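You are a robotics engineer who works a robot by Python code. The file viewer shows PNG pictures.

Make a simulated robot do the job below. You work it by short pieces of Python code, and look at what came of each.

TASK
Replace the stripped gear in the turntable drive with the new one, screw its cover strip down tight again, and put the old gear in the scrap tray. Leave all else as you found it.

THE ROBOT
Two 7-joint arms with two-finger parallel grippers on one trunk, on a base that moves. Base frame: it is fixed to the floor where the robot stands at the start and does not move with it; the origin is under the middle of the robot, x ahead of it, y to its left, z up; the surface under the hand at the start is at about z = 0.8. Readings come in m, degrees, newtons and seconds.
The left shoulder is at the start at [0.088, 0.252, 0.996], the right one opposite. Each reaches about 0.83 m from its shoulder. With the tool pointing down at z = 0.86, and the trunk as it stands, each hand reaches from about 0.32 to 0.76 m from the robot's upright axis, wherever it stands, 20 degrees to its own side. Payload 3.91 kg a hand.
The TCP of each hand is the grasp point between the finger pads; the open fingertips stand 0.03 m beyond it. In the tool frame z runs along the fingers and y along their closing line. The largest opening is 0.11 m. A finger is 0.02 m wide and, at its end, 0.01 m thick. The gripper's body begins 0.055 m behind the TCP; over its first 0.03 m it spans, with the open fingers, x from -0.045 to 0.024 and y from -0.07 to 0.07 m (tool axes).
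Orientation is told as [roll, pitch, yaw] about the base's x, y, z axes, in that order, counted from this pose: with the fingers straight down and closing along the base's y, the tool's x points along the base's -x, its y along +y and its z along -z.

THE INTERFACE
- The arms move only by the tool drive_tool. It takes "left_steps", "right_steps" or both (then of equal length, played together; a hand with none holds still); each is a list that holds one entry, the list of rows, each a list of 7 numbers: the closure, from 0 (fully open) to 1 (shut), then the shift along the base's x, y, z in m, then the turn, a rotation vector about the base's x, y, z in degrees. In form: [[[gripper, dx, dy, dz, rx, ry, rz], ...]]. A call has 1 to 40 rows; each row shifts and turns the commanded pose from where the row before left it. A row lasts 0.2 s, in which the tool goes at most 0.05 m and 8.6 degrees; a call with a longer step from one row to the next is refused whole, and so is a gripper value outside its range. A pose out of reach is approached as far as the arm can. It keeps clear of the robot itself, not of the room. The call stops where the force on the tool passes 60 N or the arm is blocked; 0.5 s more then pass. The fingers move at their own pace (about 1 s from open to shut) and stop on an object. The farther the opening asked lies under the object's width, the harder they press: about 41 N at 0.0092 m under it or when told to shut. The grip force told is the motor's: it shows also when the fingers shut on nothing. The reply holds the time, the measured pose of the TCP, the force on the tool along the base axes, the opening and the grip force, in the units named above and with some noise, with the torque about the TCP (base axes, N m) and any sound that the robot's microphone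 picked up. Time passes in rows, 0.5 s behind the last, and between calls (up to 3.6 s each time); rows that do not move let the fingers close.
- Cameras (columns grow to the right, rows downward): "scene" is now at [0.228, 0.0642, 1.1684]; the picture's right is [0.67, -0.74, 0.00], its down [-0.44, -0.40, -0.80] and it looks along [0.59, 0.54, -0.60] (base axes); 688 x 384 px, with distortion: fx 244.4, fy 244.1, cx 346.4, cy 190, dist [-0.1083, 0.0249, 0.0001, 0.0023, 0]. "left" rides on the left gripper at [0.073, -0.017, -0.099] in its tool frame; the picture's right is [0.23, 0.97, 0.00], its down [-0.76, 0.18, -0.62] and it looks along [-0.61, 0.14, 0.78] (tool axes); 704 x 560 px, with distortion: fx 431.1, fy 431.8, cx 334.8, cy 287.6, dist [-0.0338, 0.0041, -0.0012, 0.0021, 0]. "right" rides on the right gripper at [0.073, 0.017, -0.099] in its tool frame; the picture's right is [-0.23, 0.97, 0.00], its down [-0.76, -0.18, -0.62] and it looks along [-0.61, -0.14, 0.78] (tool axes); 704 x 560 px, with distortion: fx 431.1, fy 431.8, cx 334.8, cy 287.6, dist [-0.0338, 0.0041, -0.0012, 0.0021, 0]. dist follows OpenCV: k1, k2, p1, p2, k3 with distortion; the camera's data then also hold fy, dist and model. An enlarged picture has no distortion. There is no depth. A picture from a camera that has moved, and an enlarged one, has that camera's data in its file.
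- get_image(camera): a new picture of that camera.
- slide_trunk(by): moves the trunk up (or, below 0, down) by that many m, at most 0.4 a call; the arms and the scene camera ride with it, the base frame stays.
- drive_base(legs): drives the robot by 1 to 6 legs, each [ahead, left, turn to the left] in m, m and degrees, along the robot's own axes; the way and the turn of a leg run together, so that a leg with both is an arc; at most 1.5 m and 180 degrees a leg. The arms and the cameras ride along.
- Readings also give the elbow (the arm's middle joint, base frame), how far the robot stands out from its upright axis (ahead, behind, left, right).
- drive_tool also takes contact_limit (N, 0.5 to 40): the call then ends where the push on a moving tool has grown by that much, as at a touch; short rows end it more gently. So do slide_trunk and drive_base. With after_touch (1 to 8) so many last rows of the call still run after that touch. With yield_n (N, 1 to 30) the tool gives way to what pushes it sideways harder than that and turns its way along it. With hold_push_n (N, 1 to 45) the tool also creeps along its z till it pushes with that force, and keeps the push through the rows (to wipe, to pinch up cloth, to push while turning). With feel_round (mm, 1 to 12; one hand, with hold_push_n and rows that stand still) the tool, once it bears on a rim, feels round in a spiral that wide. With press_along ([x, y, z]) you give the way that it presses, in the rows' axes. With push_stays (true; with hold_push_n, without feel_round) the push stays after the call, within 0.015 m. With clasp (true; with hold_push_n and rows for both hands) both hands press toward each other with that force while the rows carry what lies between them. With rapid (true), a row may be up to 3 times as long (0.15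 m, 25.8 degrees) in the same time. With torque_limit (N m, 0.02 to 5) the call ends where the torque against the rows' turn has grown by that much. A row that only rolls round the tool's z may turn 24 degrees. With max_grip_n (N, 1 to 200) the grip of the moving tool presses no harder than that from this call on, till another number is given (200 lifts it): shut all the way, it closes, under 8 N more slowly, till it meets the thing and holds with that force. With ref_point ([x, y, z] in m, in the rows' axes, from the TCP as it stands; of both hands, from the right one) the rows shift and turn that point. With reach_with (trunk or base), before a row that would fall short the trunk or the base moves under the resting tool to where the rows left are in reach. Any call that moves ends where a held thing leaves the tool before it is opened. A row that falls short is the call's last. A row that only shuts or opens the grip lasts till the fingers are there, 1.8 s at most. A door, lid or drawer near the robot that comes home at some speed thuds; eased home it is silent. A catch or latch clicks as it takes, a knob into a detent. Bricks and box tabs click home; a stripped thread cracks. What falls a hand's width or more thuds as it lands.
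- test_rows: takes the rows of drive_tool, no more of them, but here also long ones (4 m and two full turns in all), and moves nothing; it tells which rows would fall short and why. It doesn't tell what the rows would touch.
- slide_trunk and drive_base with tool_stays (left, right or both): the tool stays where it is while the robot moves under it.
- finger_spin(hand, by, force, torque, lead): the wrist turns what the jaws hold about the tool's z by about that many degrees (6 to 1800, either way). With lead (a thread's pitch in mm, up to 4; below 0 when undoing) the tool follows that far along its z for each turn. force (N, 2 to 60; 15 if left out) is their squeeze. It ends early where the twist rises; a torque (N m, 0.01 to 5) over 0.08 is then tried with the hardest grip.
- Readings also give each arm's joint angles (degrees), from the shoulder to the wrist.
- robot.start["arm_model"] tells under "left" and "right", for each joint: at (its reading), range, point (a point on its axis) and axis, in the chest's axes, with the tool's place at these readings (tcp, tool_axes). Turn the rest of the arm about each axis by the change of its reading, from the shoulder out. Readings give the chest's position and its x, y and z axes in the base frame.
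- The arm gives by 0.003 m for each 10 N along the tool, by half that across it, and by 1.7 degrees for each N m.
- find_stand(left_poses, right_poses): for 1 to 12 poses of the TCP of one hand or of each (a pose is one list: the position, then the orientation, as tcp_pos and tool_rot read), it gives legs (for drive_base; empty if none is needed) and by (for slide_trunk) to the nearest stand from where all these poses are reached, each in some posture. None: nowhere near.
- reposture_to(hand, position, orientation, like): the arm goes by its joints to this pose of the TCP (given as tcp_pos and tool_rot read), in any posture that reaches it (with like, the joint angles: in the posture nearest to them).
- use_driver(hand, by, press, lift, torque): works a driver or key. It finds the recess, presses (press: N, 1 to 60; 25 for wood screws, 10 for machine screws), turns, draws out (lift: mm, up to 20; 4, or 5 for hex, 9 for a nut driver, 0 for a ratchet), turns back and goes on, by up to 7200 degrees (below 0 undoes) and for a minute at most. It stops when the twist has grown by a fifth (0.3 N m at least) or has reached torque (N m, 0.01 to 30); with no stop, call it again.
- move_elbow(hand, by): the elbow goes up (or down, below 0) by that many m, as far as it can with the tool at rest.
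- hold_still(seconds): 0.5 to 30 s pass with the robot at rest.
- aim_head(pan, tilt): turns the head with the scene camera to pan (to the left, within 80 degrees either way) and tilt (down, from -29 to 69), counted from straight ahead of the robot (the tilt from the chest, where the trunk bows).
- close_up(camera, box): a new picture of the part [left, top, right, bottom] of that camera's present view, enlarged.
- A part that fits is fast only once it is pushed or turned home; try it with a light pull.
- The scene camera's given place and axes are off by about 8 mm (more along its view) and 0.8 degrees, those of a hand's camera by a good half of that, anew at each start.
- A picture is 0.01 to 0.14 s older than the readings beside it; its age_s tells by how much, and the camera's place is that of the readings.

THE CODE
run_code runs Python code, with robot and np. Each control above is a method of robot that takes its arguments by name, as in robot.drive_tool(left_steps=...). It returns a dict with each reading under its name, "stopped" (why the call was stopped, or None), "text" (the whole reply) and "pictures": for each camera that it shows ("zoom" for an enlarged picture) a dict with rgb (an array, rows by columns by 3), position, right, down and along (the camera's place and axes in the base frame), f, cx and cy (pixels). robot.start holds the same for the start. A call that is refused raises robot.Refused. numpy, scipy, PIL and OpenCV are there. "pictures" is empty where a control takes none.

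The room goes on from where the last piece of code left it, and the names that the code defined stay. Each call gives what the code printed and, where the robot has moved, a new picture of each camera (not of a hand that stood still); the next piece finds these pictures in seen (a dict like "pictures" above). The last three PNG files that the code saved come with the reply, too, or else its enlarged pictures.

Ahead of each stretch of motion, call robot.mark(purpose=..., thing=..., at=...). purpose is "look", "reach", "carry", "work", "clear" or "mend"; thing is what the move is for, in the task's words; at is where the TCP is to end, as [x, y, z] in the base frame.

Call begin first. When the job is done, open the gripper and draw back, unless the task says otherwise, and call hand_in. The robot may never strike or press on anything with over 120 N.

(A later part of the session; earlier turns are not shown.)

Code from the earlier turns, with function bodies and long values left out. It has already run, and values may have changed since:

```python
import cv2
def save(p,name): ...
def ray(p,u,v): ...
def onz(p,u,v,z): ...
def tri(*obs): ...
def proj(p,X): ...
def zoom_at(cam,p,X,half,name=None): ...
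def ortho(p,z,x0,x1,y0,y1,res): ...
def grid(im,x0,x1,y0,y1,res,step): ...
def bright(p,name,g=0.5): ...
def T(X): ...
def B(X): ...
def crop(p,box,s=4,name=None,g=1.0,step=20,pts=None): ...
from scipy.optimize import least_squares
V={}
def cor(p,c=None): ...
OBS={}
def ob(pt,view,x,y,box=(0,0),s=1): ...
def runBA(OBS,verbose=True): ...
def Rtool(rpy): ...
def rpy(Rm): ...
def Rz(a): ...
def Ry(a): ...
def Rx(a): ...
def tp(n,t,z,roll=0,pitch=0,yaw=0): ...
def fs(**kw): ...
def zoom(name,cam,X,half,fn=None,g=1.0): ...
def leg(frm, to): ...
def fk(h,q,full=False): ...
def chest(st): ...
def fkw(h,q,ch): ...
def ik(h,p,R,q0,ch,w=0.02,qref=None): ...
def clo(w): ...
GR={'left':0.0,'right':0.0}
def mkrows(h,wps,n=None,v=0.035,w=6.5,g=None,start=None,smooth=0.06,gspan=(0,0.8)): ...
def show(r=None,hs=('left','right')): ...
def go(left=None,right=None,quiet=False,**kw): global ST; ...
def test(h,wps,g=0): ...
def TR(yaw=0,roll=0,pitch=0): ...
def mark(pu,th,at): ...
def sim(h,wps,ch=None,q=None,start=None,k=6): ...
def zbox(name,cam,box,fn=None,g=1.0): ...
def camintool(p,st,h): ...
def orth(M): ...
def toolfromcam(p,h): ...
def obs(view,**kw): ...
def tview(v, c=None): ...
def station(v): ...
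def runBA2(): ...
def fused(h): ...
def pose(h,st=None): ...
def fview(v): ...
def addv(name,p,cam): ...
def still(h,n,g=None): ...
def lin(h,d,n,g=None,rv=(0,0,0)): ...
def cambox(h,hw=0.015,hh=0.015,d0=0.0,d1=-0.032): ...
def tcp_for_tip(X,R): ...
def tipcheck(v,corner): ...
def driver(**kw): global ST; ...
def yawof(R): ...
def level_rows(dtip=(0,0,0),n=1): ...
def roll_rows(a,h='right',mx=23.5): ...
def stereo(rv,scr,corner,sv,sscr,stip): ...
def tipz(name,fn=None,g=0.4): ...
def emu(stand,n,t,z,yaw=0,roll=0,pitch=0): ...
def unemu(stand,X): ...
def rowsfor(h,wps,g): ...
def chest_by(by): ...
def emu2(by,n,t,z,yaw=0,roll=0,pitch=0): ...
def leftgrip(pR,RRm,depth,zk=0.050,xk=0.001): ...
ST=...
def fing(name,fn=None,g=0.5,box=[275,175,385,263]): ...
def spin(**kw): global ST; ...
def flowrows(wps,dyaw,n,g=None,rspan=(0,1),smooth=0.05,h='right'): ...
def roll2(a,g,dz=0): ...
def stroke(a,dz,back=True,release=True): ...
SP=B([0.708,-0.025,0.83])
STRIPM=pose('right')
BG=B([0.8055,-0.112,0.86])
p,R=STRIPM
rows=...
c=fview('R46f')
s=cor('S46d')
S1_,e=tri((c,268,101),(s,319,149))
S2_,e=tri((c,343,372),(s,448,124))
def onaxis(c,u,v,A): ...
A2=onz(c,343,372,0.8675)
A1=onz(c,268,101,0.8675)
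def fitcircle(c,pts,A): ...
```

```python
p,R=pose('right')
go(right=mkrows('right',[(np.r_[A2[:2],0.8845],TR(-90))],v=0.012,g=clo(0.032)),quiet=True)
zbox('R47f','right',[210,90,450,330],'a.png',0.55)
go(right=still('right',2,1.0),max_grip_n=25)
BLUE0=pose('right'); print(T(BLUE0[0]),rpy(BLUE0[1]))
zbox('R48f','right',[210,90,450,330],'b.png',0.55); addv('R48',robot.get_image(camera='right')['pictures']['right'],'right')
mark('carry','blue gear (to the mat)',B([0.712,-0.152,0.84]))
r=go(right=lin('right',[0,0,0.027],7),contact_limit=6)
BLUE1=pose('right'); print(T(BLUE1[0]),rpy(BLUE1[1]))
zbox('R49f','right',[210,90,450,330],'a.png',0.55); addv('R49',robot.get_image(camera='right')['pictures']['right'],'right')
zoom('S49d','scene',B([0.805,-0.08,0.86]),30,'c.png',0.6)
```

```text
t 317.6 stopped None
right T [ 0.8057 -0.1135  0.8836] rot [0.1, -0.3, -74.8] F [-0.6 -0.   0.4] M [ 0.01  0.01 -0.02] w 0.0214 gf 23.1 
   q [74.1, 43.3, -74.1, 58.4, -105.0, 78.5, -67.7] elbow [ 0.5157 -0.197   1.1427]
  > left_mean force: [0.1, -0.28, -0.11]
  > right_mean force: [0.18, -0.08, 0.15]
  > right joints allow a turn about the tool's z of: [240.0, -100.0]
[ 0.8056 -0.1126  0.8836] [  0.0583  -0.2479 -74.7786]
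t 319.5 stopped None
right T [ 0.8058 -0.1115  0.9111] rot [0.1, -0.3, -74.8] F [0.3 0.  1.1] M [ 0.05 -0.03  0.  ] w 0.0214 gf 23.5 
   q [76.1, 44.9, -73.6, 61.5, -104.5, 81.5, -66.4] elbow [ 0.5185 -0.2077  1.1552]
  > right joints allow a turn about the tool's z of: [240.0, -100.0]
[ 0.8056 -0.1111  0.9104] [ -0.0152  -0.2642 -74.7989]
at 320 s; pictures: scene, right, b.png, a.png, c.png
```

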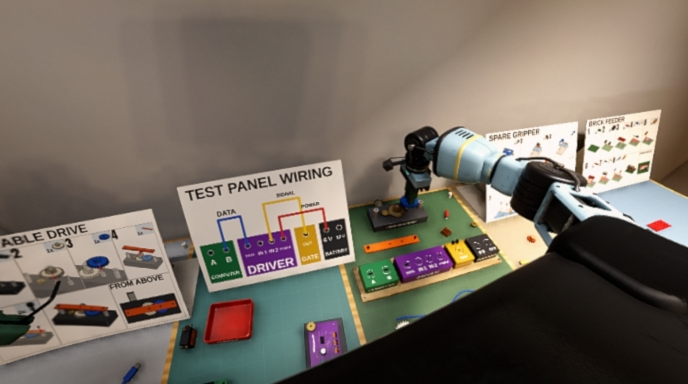

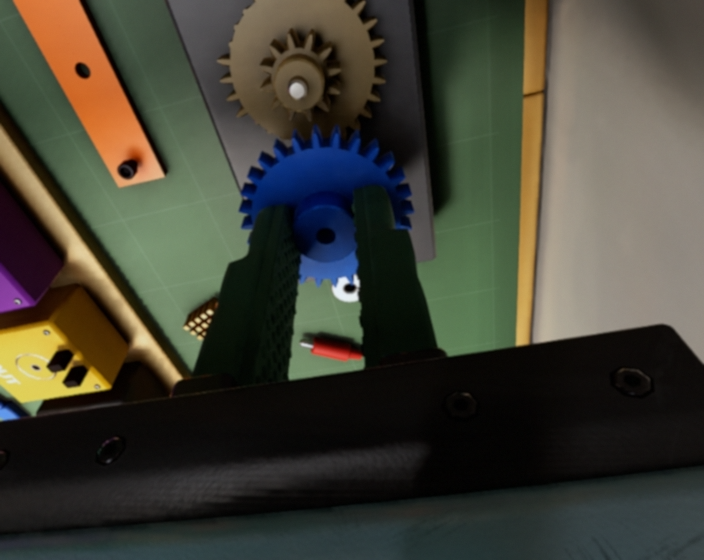

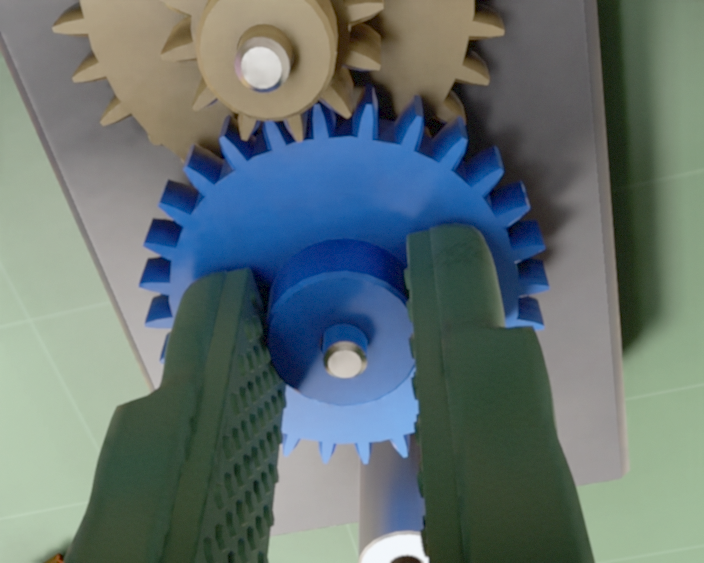

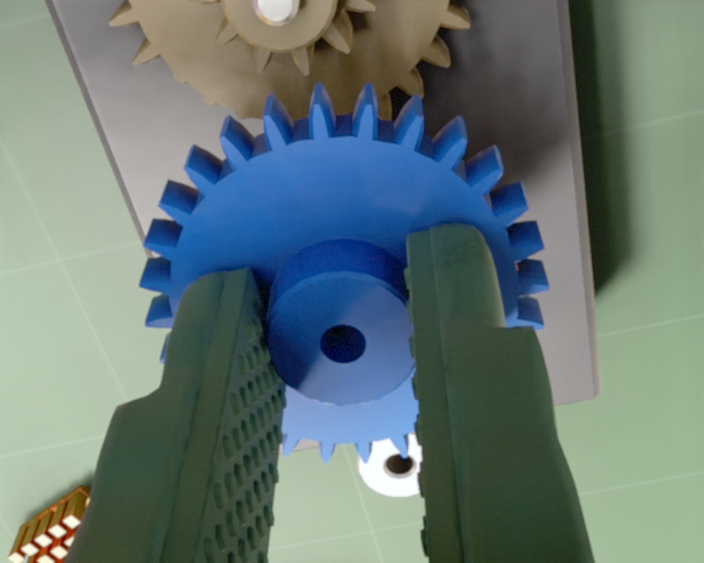

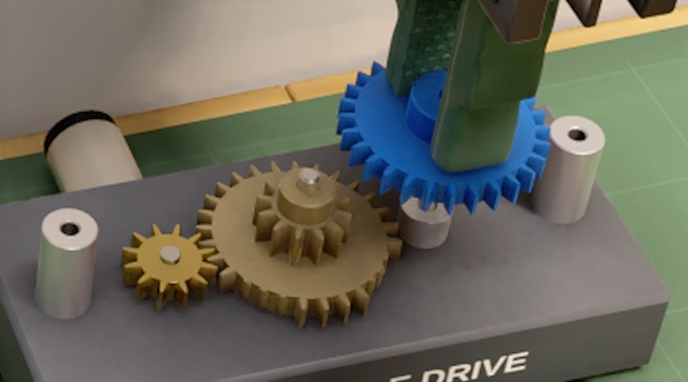

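```python
p,R=pose('right'); BP=B([0.716,-0.152,0.8375])
go(right=mkrows('right',[(p+[0,0,0.01],None),(B([0.725,-0.148,0.918]),None),(BP+[0,0,0.045],None),(BP+[0,0,0.008],None)],v=0.022,smooth=0.05),quiet=True)
r=go(right=lin('right',[0,0,-0.011],6),contact_limit=2.5)
BLUEM=pose('right'); print(T(BLUEM[0]))
zbox('R50f','right',[210,90,450,330],'a.png',0.55)
```

```text
t 323.7 stopped stopped in row 6 (right hand): the force on the tool changed by as much as was asked; the commanded pose now lies on the row's line, as far along as the tool got
right T [ 0.7171 -0.1533  0.8394] rot [0.1, -0.3, -74.8] F [ 0.1  0.3 -0.7] M [-0.03 -0.03  0.01] w 0.0214 gf 23.0 
   q [63.4, 58.5, -74.8, 79.7, -106.0, 70.8, -60.2] elbow [ 0.4528 -0.2704  1.136 ]
  > right joints allow a turn about the tool's z of: [230.0, -110.0]
  > stopped in row 6 (right hand): the force on the tool changed by as much as was asked; the commanded pose now lies on the row's line, as far along as the tool got
[ 0.7161 -0.153   0.8387]
at 324 s; pictures: scene, right, a.png
```

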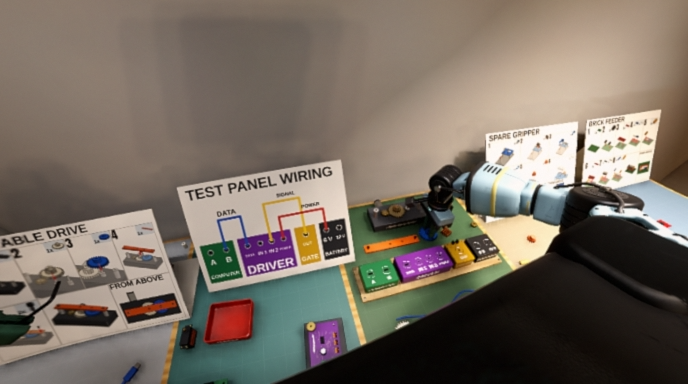

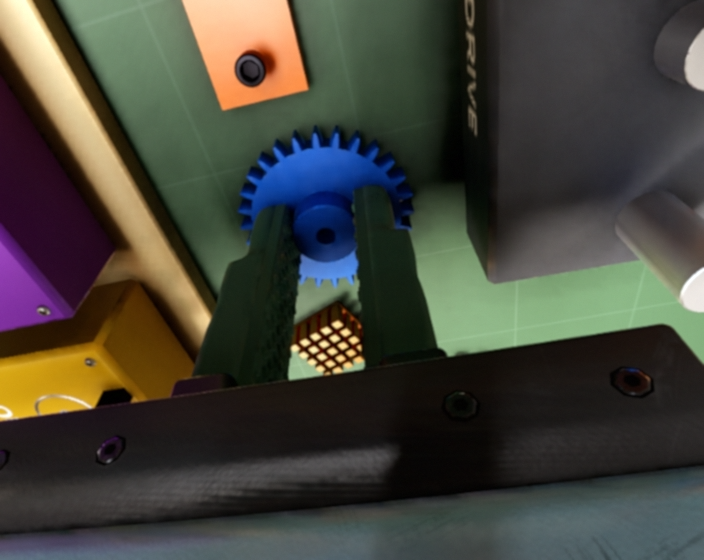

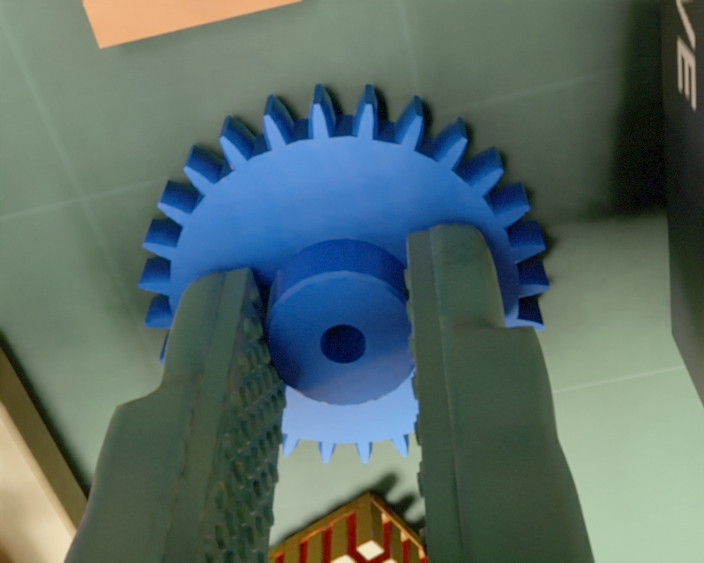

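```python
A1=B([0.8059,-0.0720,0.8675]); A2=B([0.8058,-0.1118,0.8675])
mark('reach','stripped gear',np.r_[A1[:2],0.8855])
rows=still('right',1,clo(0.032)); GR['right']=clo(0.032)
p,R=BLUEM
rows+=mkrows('right',[(p+[0,0,0.055],None),(B([0.745,-0.125,0.92]),None),(A1+[0,0,0.05],TR(-90)),(np.r_[A1[:2],0.8865],None)],v=0.025,start=(p,R),smooth=0.04)
go(right=rows)
addv('R51',robot.get_image(camera='right')['pictures']['right'],'right')
zbox('R51f','right',[190,30,470,310],'a.png',0.55)
zoom('S51d','scene',B([0.805,-0.08,0.85]),30,'b.png',0.6)
print(T(pose('right')[0]))
```

```text
t 326.8 stopped None
right T [ 0.8053 -0.0723  0.8858] rot [-0.3, 0.1, -75.1] F [-0.3 -0.3 -0.8] M [-0.02 -0.01  0.01] w 0.0318 gf 0.0 
   q [73.9, 40.2, -73.0, 60.1, -106.7, 80.1, -63.0] elbow [ 0.5226 -0.1856  1.1389]
  > right joints allow a turn about the tool's z of: [240.0, -110.0]
[ 0.8056 -0.0718  0.8854]
at 327 s; pictures: scene, right, a.png, b.png
```

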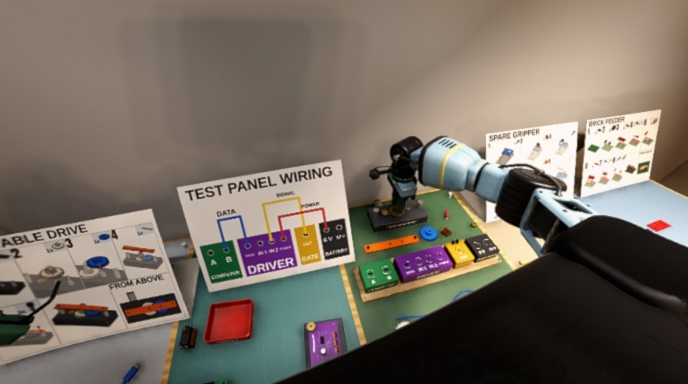

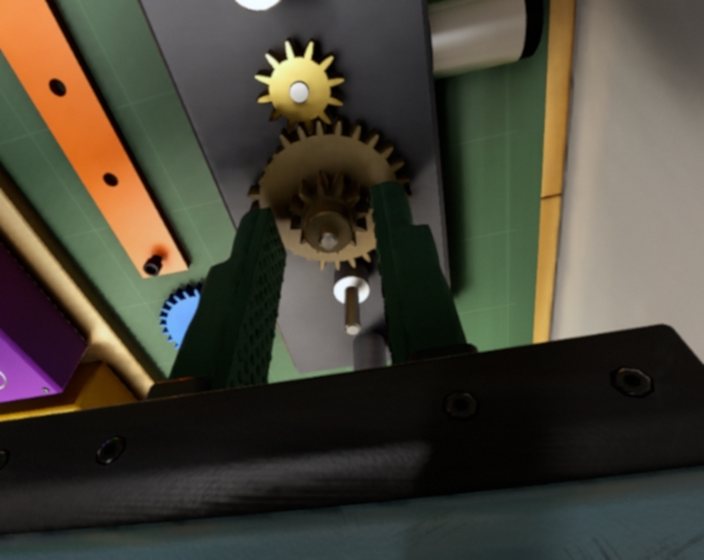

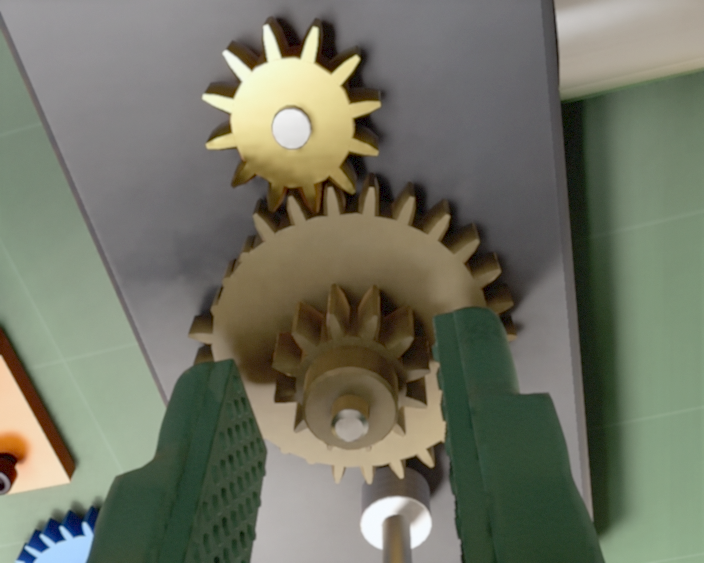

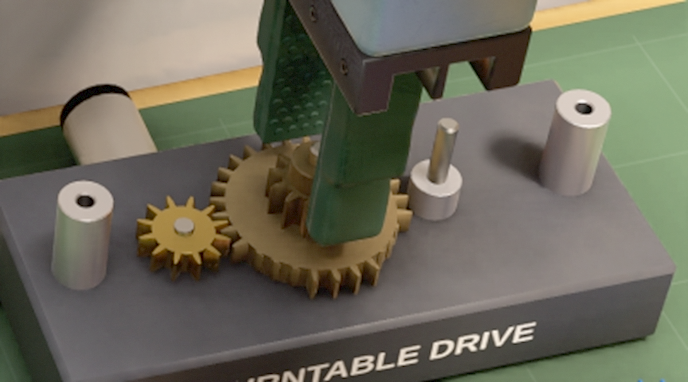

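```python
go(right=lin('right',B([0.0004,0,0]),1)+still('right',2,1.0),max_grip_n=25)
OLD0=pose('right'); print(T(OLD0[0]),rpy(OLD0[1]))
GB=[190,20,470,300]
zbox('R52f','right',GB,'a.png',0.55); addv('R52',robot.get_image(camera='right')['pictures']['right'],'right')
mark('carry','stripped gear (to the scrap tray)',B([0.575,0.445,0.857]))
r=go(right=lin('right',[0,0,0.040],9),contact_limit=6)
OLD1=pose('right'); print(T(OLD1[0]),rpy(OLD1[1]))
zbox('R53f','right',GB,'b.png',0.55); addv('R53',robot.get_image(camera='right')['pictures']['right'],'right')
zoom('S53d','scene',B([0.805,-0.08,0.86]),30,'c.png',0.6)
c=fview('L21'); print([T(tri((fview('L13'),*a),(c,*b))[0]) for a,b in (((272,134),(287,106)),((400,92),(390,69)))])
```

```text
t 328.2 stopped None
right T [ 0.8063 -0.0717  0.8858] rot [-0.3, 0.2, -75.2] F [-0.7 -0.1 -0.5] M [0.   0.01 0.  ] w 0.0149 gf 23.8 
   q [74.0, 40.0, -73.0, 59.7, -106.7, 80.1, -63.1] elbow [ 0.5245 -0.1818  1.1398]
  > left_mean force: [0.28, -0.06, -0.4]
  > right_mean force: [-0.09, 0.41, -0.02]
  > right joints allow a turn about the tool's z of: [240.0, -110.0]
[ 0.8064 -0.0715  0.8855] [ -0.2599   0.1271 -75.1912]
t 330.4 stopped None
right T [ 0.8072 -0.0721  0.9276] rot [-0.2, 0.2, -75.2] F [ 0.8  0.9 -0.3] M [ 0.   -0.03 -0.02] w 0.0149 gf 23.3 
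   q [77.0, 42.2, -72.2, 64.0, -105.7, 84.6, -61.4] elbow [ 0.5247 -0.1945  1.1574]
  > right joints allow a turn about the tool's z of: [240.0, -110.0]
[ 0.8072 -0.0715  0.9267] [ -0.2522   0.1651 -75.1151]
[array([0.6237, 0.3915, 0.7995]), array([0.6351, 0.5048, 0.7862])]
at 330 s; pictures: scene, right, a.png, b.png, c.png
```

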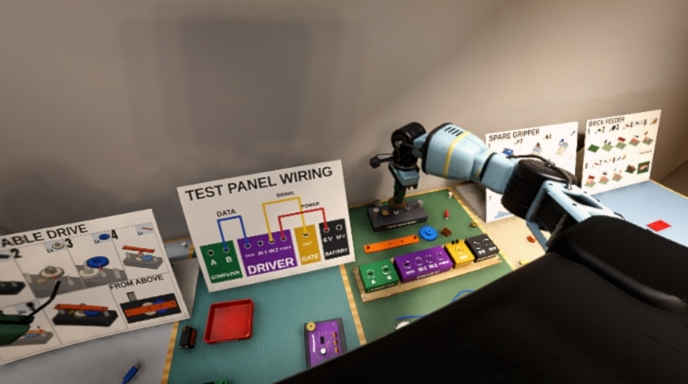

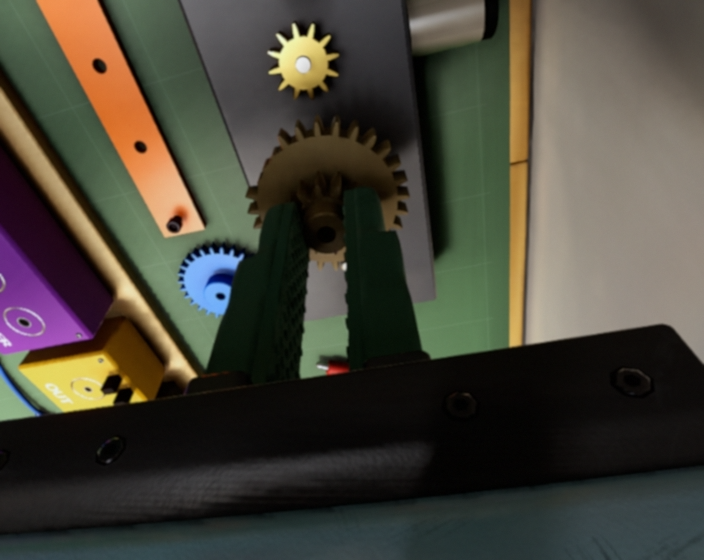

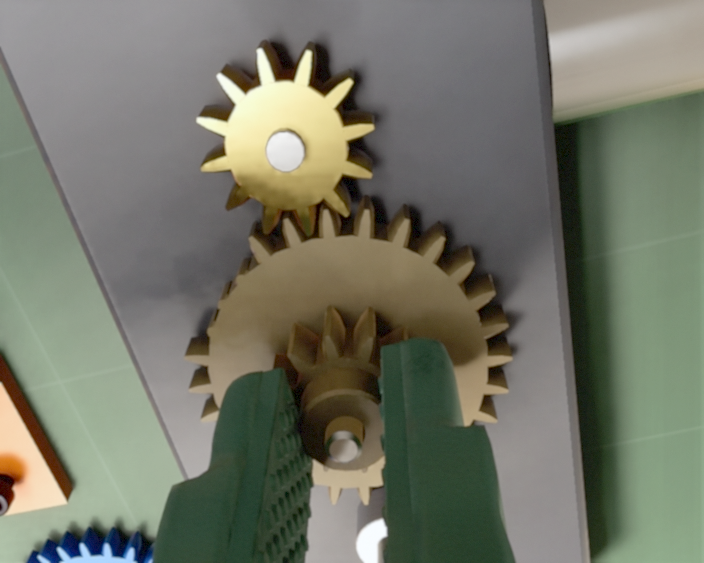

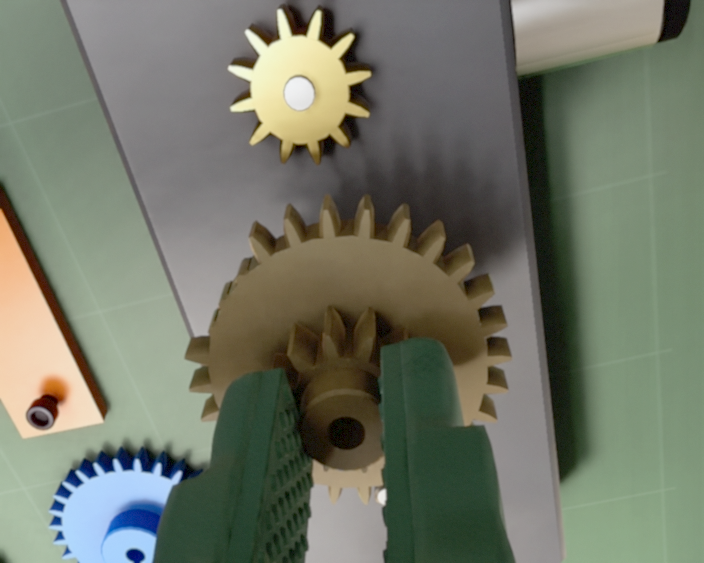

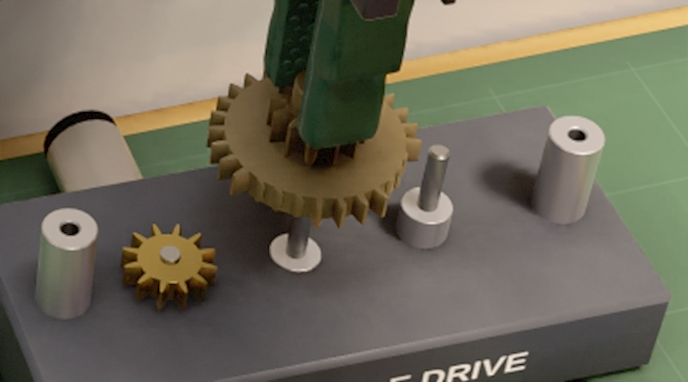

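```python
p,R=pose('right'); TP=B([0.575,0.447,0.857])
for roll in (0,6,12):
    Rt=TR(-45,roll)
    w=[(p+[0,0,0.02],None),(B([0.69,-0.06,0.965]),TR(-80)),(B([0.59,0.10,0.965]),TR(-65,roll/2)),(B([0.575,0.42,0.945]),Rt),(TP+[0,0,0.05],None),(TP+[0,0,0.016],None)]
    rows=mkrows('right',w,v=0.035,smooth=0.04)
    t=robot.test_rows(right_steps=[rows+lin('right',[0,0,-0.02],2)])['text']; print(roll,len(rows),t)
    if 'every row' in t: break
if 'every row' in t:
    go(right=rows)
    zoom('S54t','scene',B([0.575,0.45,0.83]),45,'a.png',0.7)
```

```text
0 23 right hand would fall short: row 22, 23, 24, 25 (row 22: the arm would meet the robot's body; short by 0.015 m and 0.0 degrees; the last pose is in reach with the trunk moved by -0.05 m; with reach_with the robot looks for a place from which the rows are in reach)
6 23 every row is in reach
t 335.4 stopped None
right T [0.5742 0.4476 0.8722] rot [4.3, 4.2, -29.8] F [-0.7  0.3 -1.5] M [-0.03 -0.    0.05] w 0.0149 gf 23.8 
   q [72.5, -15.7, -87.7, 57.2, -116.6, 77.9, -52.7] elbow [0.5123 0.1308 1.1066]
  > right joints allow a turn about the tool's z of: [80.0, -120.0]
at 335 s; pictures: scene, right, a.png
```

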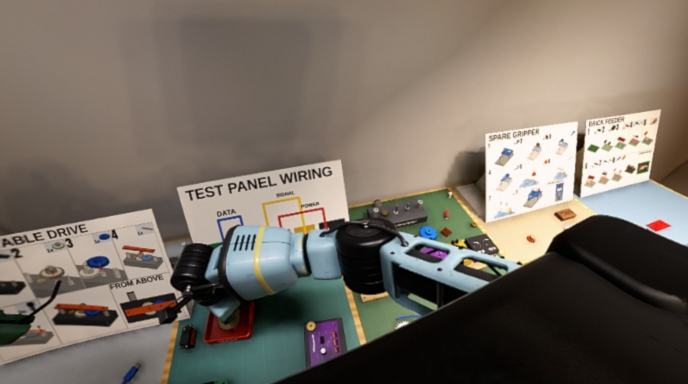

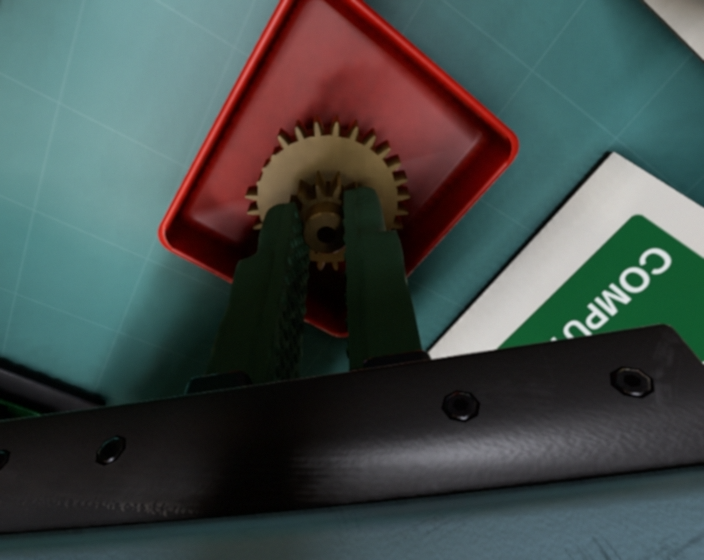

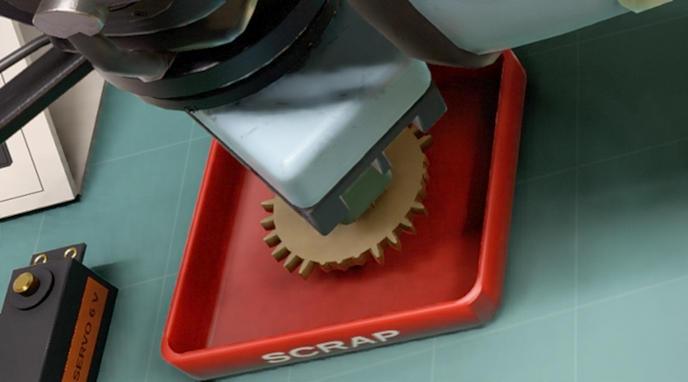

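```python
r=go(right=lin('right',[0,0,-0.018],8),contact_limit=2.5)
p,R=pose('right'); print(T(p))
NG=B([0.452,0.0362,0.854])
mark('reach','new gear',NG)
rows=still('right',1,clo(0.03)); GR['right']=clo(0.03)
rows+=mkrows('right',[(p-0.06*R[:,2],None),(B([0.565,0.39,0.945]),None),(B([0.50,0.12,0.925]),TR(-58)),(NG+[0,0,0.035],TR(-60)),(NG+[0,0,0.018],None)],v=0.033,start=(p,R),smooth=0.04)
t=robot.test_rows(right_steps=[rows+lin('right',[0,0,-0.02],2)])['text']; print(len(rows),t)
if 'every row' in t and r['stopped']:
    go(right=rows)
    zoom('S55t','scene',B([0.575,0.45,0.81]),45,'a.png',0.7)
    zbox('R55f','right',[220,70,440,270],'b.png',1.2)
    print(T(pose('right')[0]))
```

```text
t 337.8 stopped stopped in row 8 (right hand): the force on the tool changed by as much as was asked; the commanded pose now lies on the row's line, as far along as the tool got
right T [0.5749 0.4466 0.8571] rot [4.1, 4.5, -29.9] F [-0.4 -1.  -0.3] M [-0.01  0.01 -0.01] w 0.0149 gf 23.5 
   q [71.2, -16.3, -88.6, 54.9, -117.0, 76.1, -53.8] elbow [0.505  0.1307 1.0999]
  > right joints allow a turn about the tool's z of: [50.0, -120.0]
  > stopped in row 8 (right hand): the force on the tool changed by as much as was asked; the commanded pose now lies on the row's line, as far along as the tool got
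[0.574  0.4473 0.8565]
19 every row is in reach
t 342.3 stopped None
right T [0.4536 0.0343 0.8721] rot [0.2, -0.2, -44.7] F [0.4 1.4 0.6] M [0.01 0.02 0.02] w 0.0299 gf 0.1 
   q [61.0, 57.4, -93.3, 138.6, -131.6, 83.0, -27.3] elbow [ 0.4447 -0.2667  1.1194]
  > right joints allow a turn about the tool's z of: [240.0, -170.0]
[0.4532 0.0354 0.8723]
at 342 s; pictures: scene, right, a.png, b.png
```

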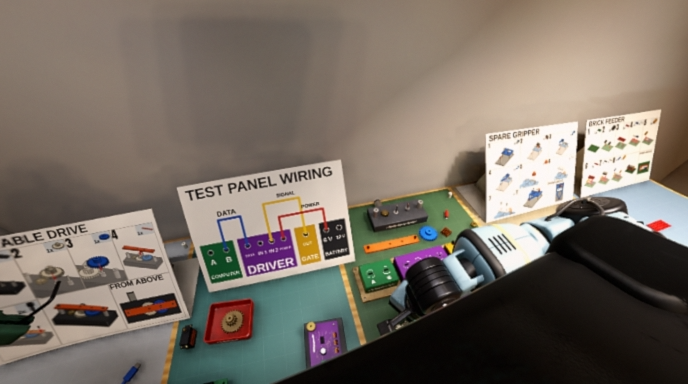

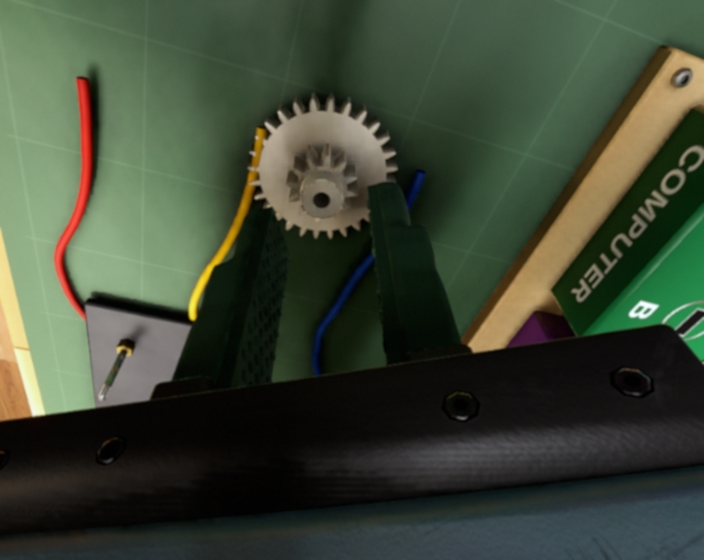

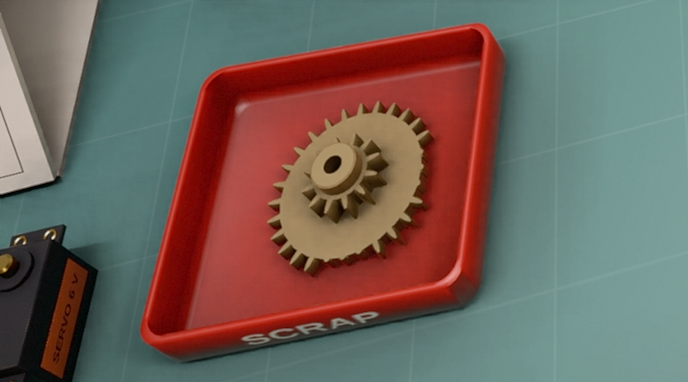

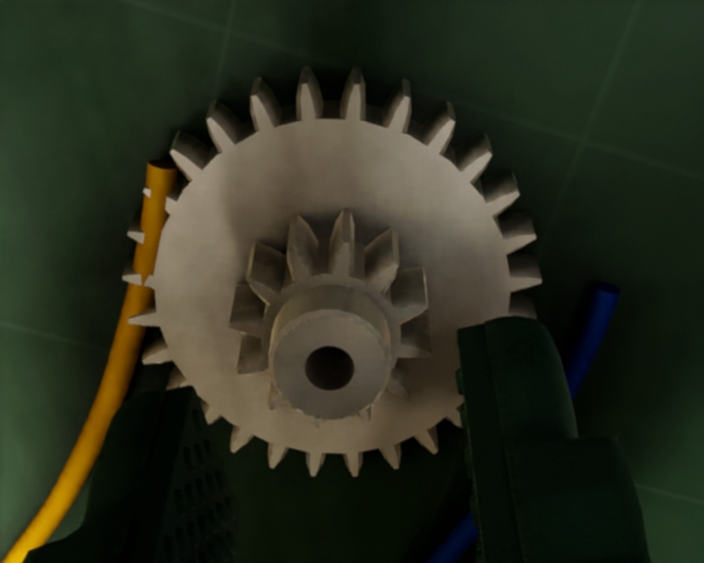

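```python
c=fview('R55f'); p,R=V['R55f']['tool']
for zh in (0.828,0.830,0.832):
    A=onz(c,329,367.5,zh); print(zh,T(A),fitcircle(c,[(313,476),(355,476),(397,468),(437,452),(271,468),(232,450),(128,320),(541,284),(536,239)],A),fitcircle(c,[(270,367),(389,365),(330,310),(329,420)],A))
print(T(tri((c,329,367.5),(cor('L0'),*OBS['ghole']['L0']),(cor('Z2g'),346,180))[0]))
A=onz(c,329,367.5,0.8295)
go(right=mkrows('right',[(np.r_[A[:2],0.8528],TR(-60))],v=0.012,g=clo(0.026)))
zbox('R56f','right',GB,'a.png',0.8); print(T(pose('right')[0]))
```

```text
0.828 [0.4514 0.0353 0.828 ] (array([0.8083, 0.0297]), np.float64(0.0002604357136738941)) (array([0.969 , 0.0751]), np.float64(2.904657070423866e-10))
0.83 [0.4511 0.0363 0.83  ] (array([0.8105, 0.0293]), np.float64(0.00025674254192025944)) (array([0.969 , 0.0741]), np.float64(1.128324836341399e-09))
0.832 [0.4508 0.0374 0.832 ] (array([0.8128, 0.0289]), np.float64(0.0002530496749379267)) (array([0.969, 0.073]), np.float64(2.7755575615628914e-17))
[0.4514 0.0356 0.8277]
t 343.4 stopped None
right T [0.4501 0.0373 0.8528] rot [-0.2, 0.0, -45.1] F [0.6 0.7 0.4] M [0.01 0.02 0.01] w 0.0259 gf 0.0 
   q [58.9, 56.5, -94.3, 136.1, -133.8, 81.0, -27.3] elbow [ 0.4448 -0.2645  1.1092]
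  > right joints allow a turn about the tool's z of: [250.0, -170.0]
[0.4501 0.0367 0.8528]
at 343 s; pictures: scene, right, a.png
```

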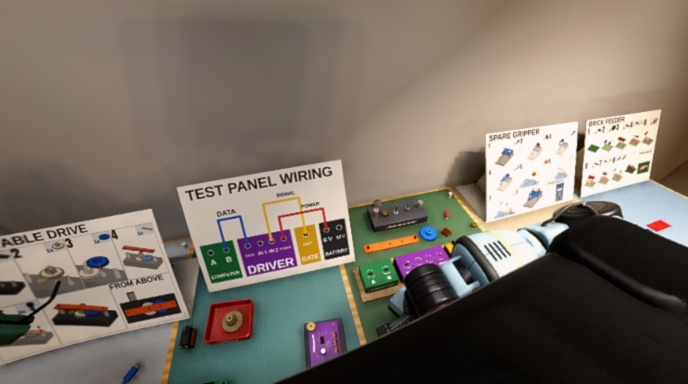

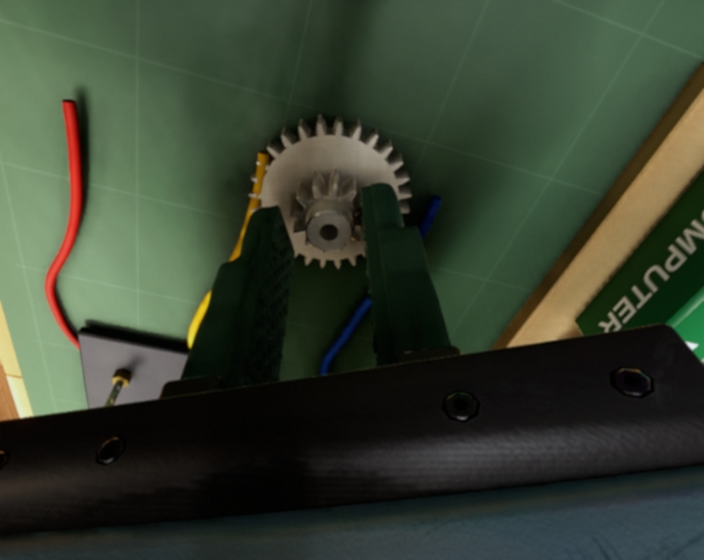

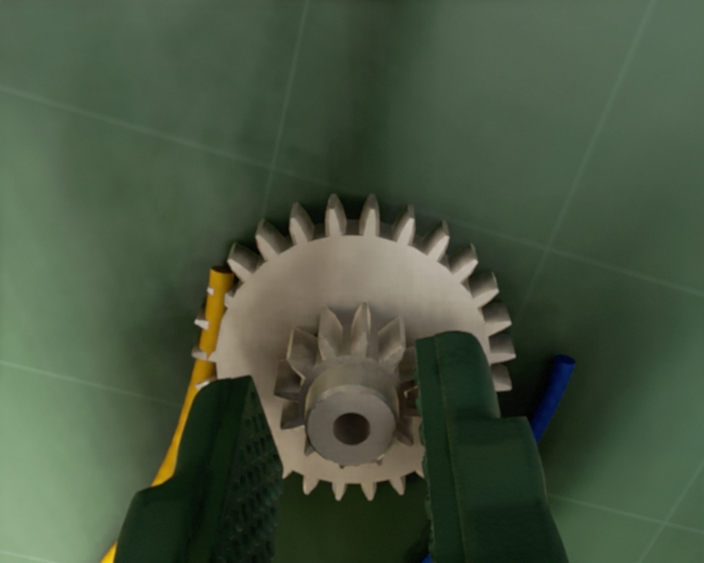

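```python
p,R=pose('right')
go(right=lin('right',R@[0,0.0006,0.0004],1)+still('right',2,1.0),max_grip_n=25)
zbox('R57f','right',GB,'c.png',0.8)
tg=np.r_[A1[:2],0.9267]+B([0.0005,0.0003,0])
mark('carry','new gear (onto its shaft)',np.r_[A1[:2],0.8855])
p,R=pose('right')
rows=mkrows('right',[(p+[0,0,0.03],None),(B([0.49,0.025,0.93]),None),(B([0.58,-0.01,0.96]),TR(-70)),(tg+[0,0,0.03],TR(-90.2)),(tg,None)],v=0.03,smooth=0.04)
t=robot.test_rows(right_steps=[rows])['text']; print(len(rows),t)
if 'every row' in t and ST['right_grip_width']>0.012 and ST['right_grip_width']<0.017:
    go(right=rows)
    zbox('R58f','right',GB,'a.png',0.7); addv('R58',robot.get_image(camera='right')['pictures']['right'],'right')
    zoom('S58d','scene',B([0.805,-0.08,0.86]),30,'b.png',0.7)
    p,R=pose('right'); print(T(p),rpy(R))
```

```text
t 344.6 stopped None
right T [0.4508 0.0367 0.853 ] rot [-0.1, 0.1, -45.1] F [-0.6 -0.  -0.1] M [-0.02 -0.   -0.01] w 0.0152 gf 23.7 
   q [58.9, 56.6, -94.2, 136.0, -133.7, 80.9, -27.4] elbow [ 0.4413 -0.2639  1.1141]
  > left_mean force: [0.25, -0.52, -0.42]
  > right_mean force: [0.07, -0.16, 1.48]
  > right joints allow a turn about the tool's z of: [250.0, -170.0]
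18 every row is in reach
t 348.6 stopped None
right T [ 0.8052 -0.0727  0.927 ] rot [0.4, -0.1, -75.3] F [-0.6  0.2 -0.5] M [-0.02 -0.    0.04] w 0.0152 gf 23.8 
   q [79.2, 42.9, -77.2, 64.7, -103.1, 82.2, -60.4] elbow [ 0.5247 -0.1961  1.1663]
  > right joints allow a turn about the tool's z of: [230.0, -110.0]
[ 0.8057 -0.0717  0.9266] [  0.2886  -0.0821 -75.1096]
at 349 s; pictures: scene, right, c.png, a.png, b.png
```

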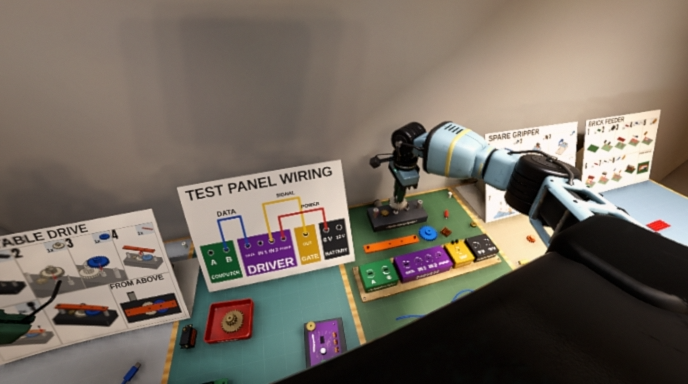

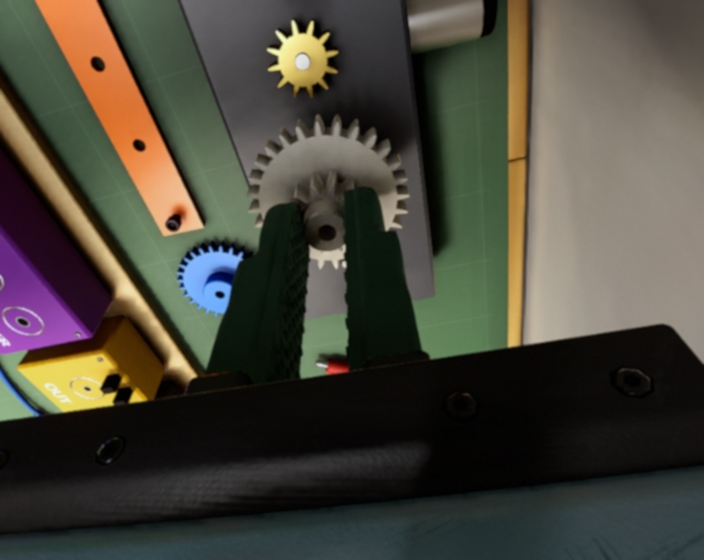

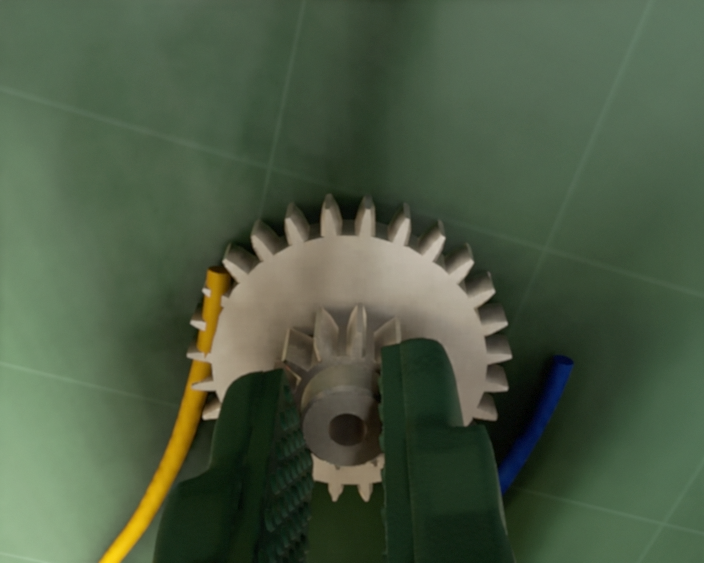

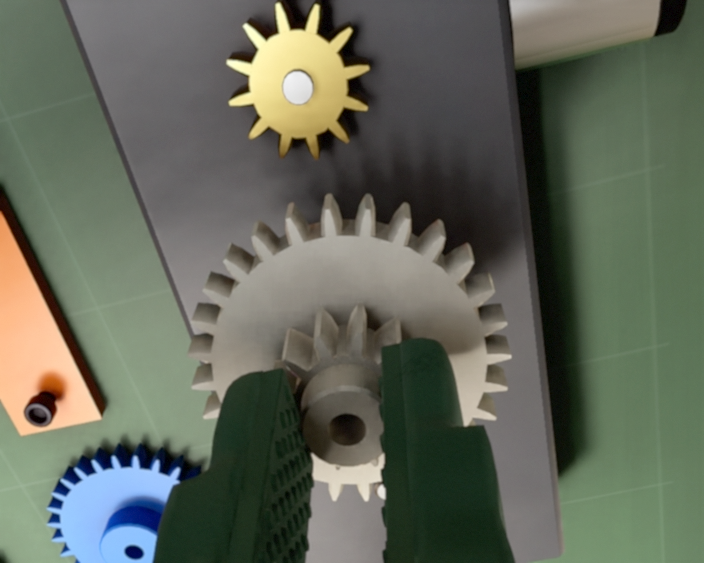

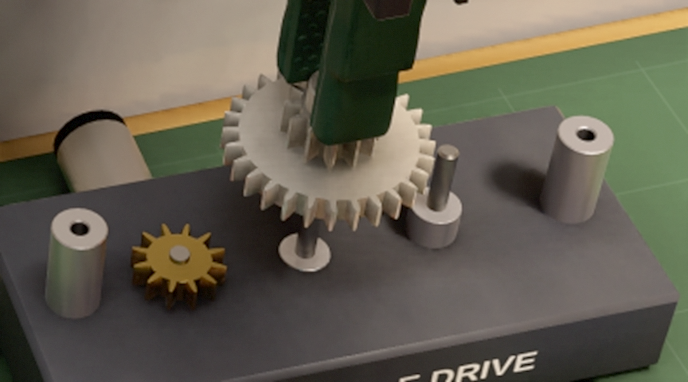

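```python
def blob(p,u,v,r,bright=True):
    im=np.asarray(p['rgb']).astype(float); u0,v0=int(u),int(v)
    w=im[v0-r:v0+r+1,u0-r:u0+r+1]; b=w[...,2]; th=(np.percentile(b,95)+np.percentile(b,20))/2
    m=b>th if bright else b<th
    n,lab=cv2.connectedComponents(m.astype(np.uint8)); m=lab==lab[r,r]
    ys,xs=np.nonzero(m); return xs.mean()+u0-r,ys.mean()+v0-r
for v,uv in (('R52f',(286,151)),('R53f',(299,93)),('R58f',(297,87))):
    uv=blob(V[v],*uv,26); p,R=V[v]['tool']; X=onz(fview(v),*uv,0.8445)
    print(v,np.round(uv,1),'pinion',T(X),'bore bottom - pinion',T(p+R@[0,0,0.0535]-X)*1000,'top',T(p+R@[0,0,0.023]-X)*1000)
crop(V['S53d'],[190,50,470,280],3.2,'a.png',0.6,20); crop(V['S58d'],[199,50,479,280],3.2,'b.png',0.7,20)
```

```text
R52f [284.3 151. ] pinion [ 0.8062 -0.0321  0.8445] bore bottom - pinion [ -0.0014 -39.2752 -12.4649] top [  0.1368 -39.3434  18.0347]
R53f [298.6  93.3] pinion [ 0.8062 -0.0325  0.8445] bore bottom - pinion [  0.6829 -38.833   28.6892] top [  0.817  -38.9212  59.1887]
R58f [297.   87.3] pinion [ 0.8055 -0.032   0.8445] bore bottom - pinion [  0.393  -39.8083  28.6137] top [  0.2394 -39.7643  59.1132]
at 349 s; pictures: a.png, b.png
```

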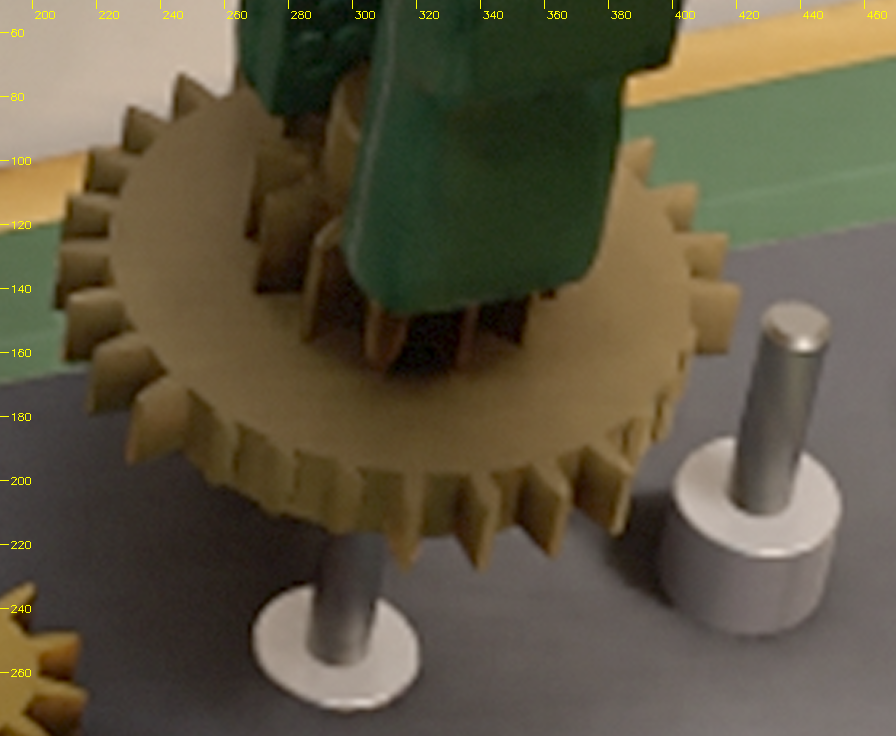

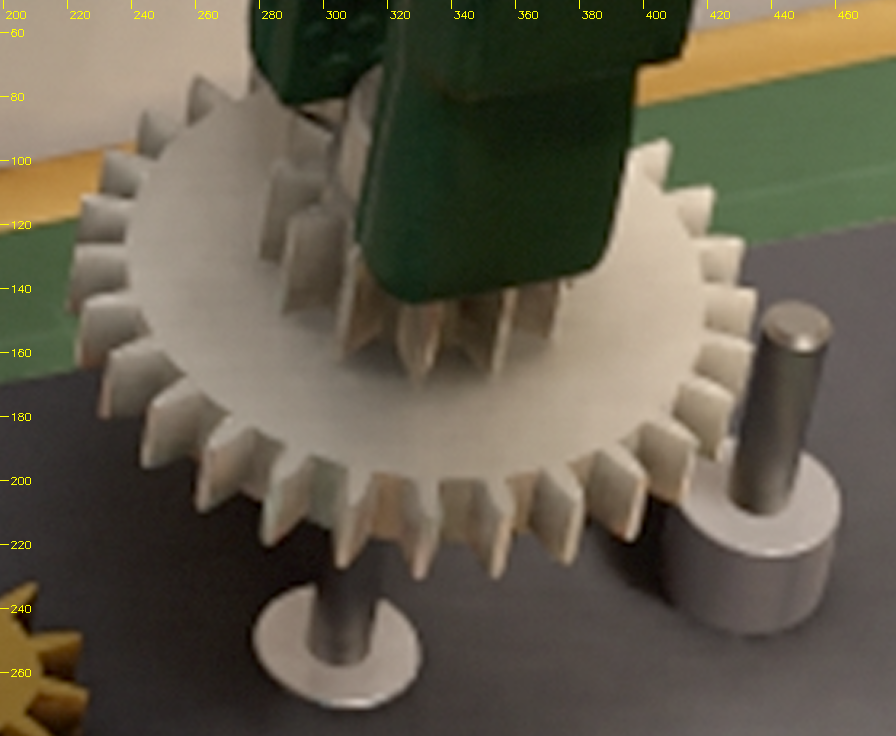

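```python
r=go(right=lin('right',B([0,0.0007,-0.002]),1)+lin('right',[0,0,-0.008],4)+lin('right',[0,0,-0.02],5),contact_limit=3)
zbox('R59f','right',GB,'a.png',0.7)
zoom('S59d','scene',B([0.805,-0.08,0.86]),30,'b.png',0.7)
p,R=pose('right'); print(T(p),rpy(R))
```

```text
t 350.9 stopped None
right T [ 0.8069 -0.0727  0.8968] rot [0.3, -0.1, -75.3] F [ 0.2 -0.1 -0.3] M [-0.01  0.01 -0.03] w 0.0152 gf 24.2 
   q [76.8, 41.3, -77.7, 61.6, -103.8, 79.0, -61.6] elbow [ 0.5245 -0.1864  1.1469]
  > right joints allow a turn about the tool's z of: [240.0, -110.0]
[ 0.8063 -0.0713  0.8964] [  0.2474  -0.1013 -75.1615]
at 351 s; pictures: scene, right, a.png, b.png
```

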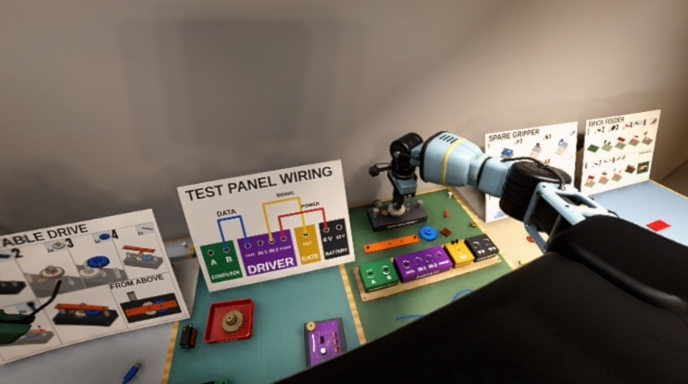

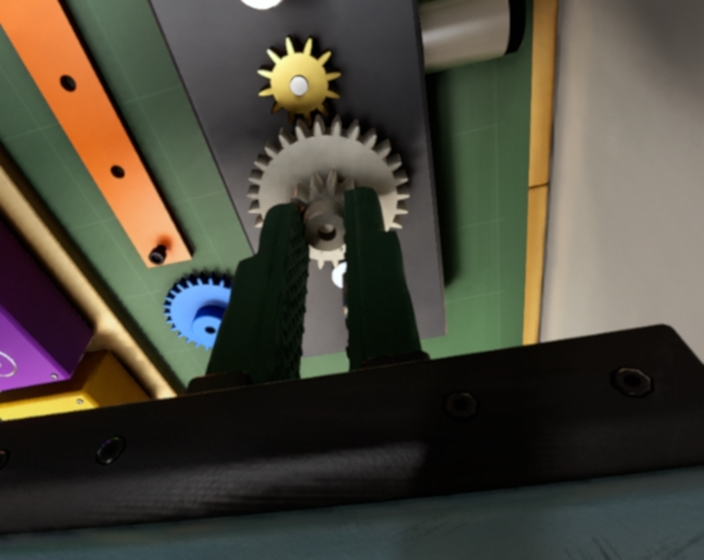

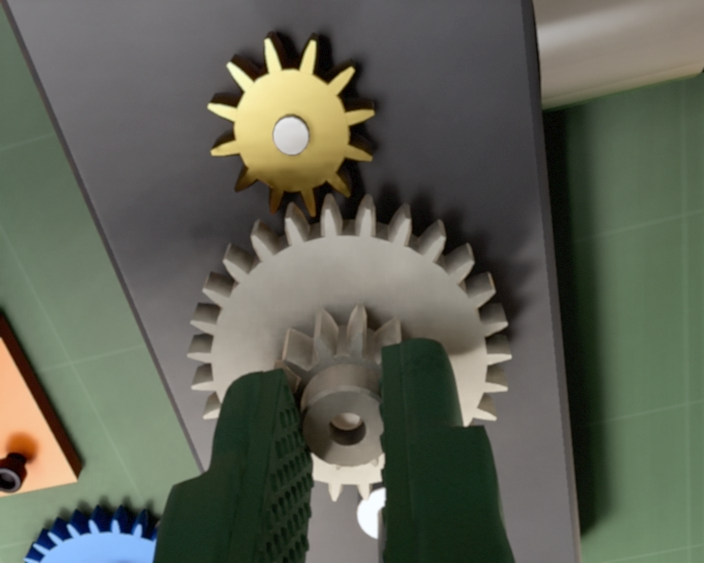

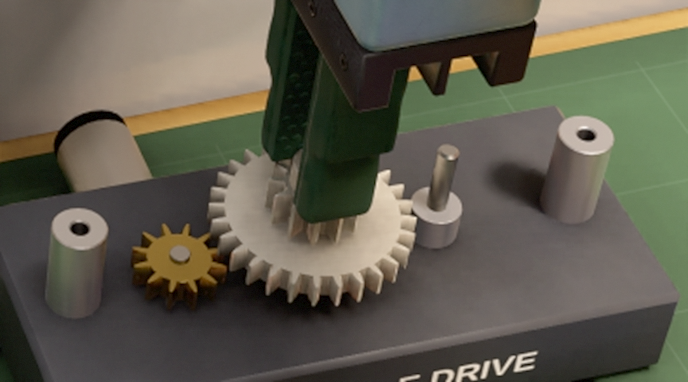

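```python
r=go(right=lin('right',[0,0,-0.015],7),contact_limit=4)
zbox('R60f','right',GB,'a.png',0.7)
zoom('S60d','scene',B([0.805,-0.08,0.86]),30,'b.png',0.7)
p,R=pose('right'); print(T(p),rpy(R))
```

```text
t 352.8 stopped stopped in row 7 (right hand): the force on the tool changed by as much as was asked; the commanded pose now lies on the row's line, as far along as the tool got
right T [ 0.8051 -0.0711  0.8884] rot [0.3, -0.1, -75.2] F [-0.9  0.1  0.5] M [ 0.01  0.02 -0.02] w 0.0152 gf 24.1 
   q [76.1, 40.7, -77.9, 60.5, -104.0, 78.0, -62.0] elbow [ 0.5267 -0.1867  1.1513]
  > right joints allow a turn about the tool's z of: [240.0, -110.0]
  > stopped in row 7 (right hand): the force on the tool changed by as much as was asked; the commanded pose now lies on the row's line, as far along as the tool got
[ 0.8053 -0.0705  0.8878] [  0.258   -0.1311 -75.1376]
at 353 s; pictures: scene, right, a.png, b.png
```

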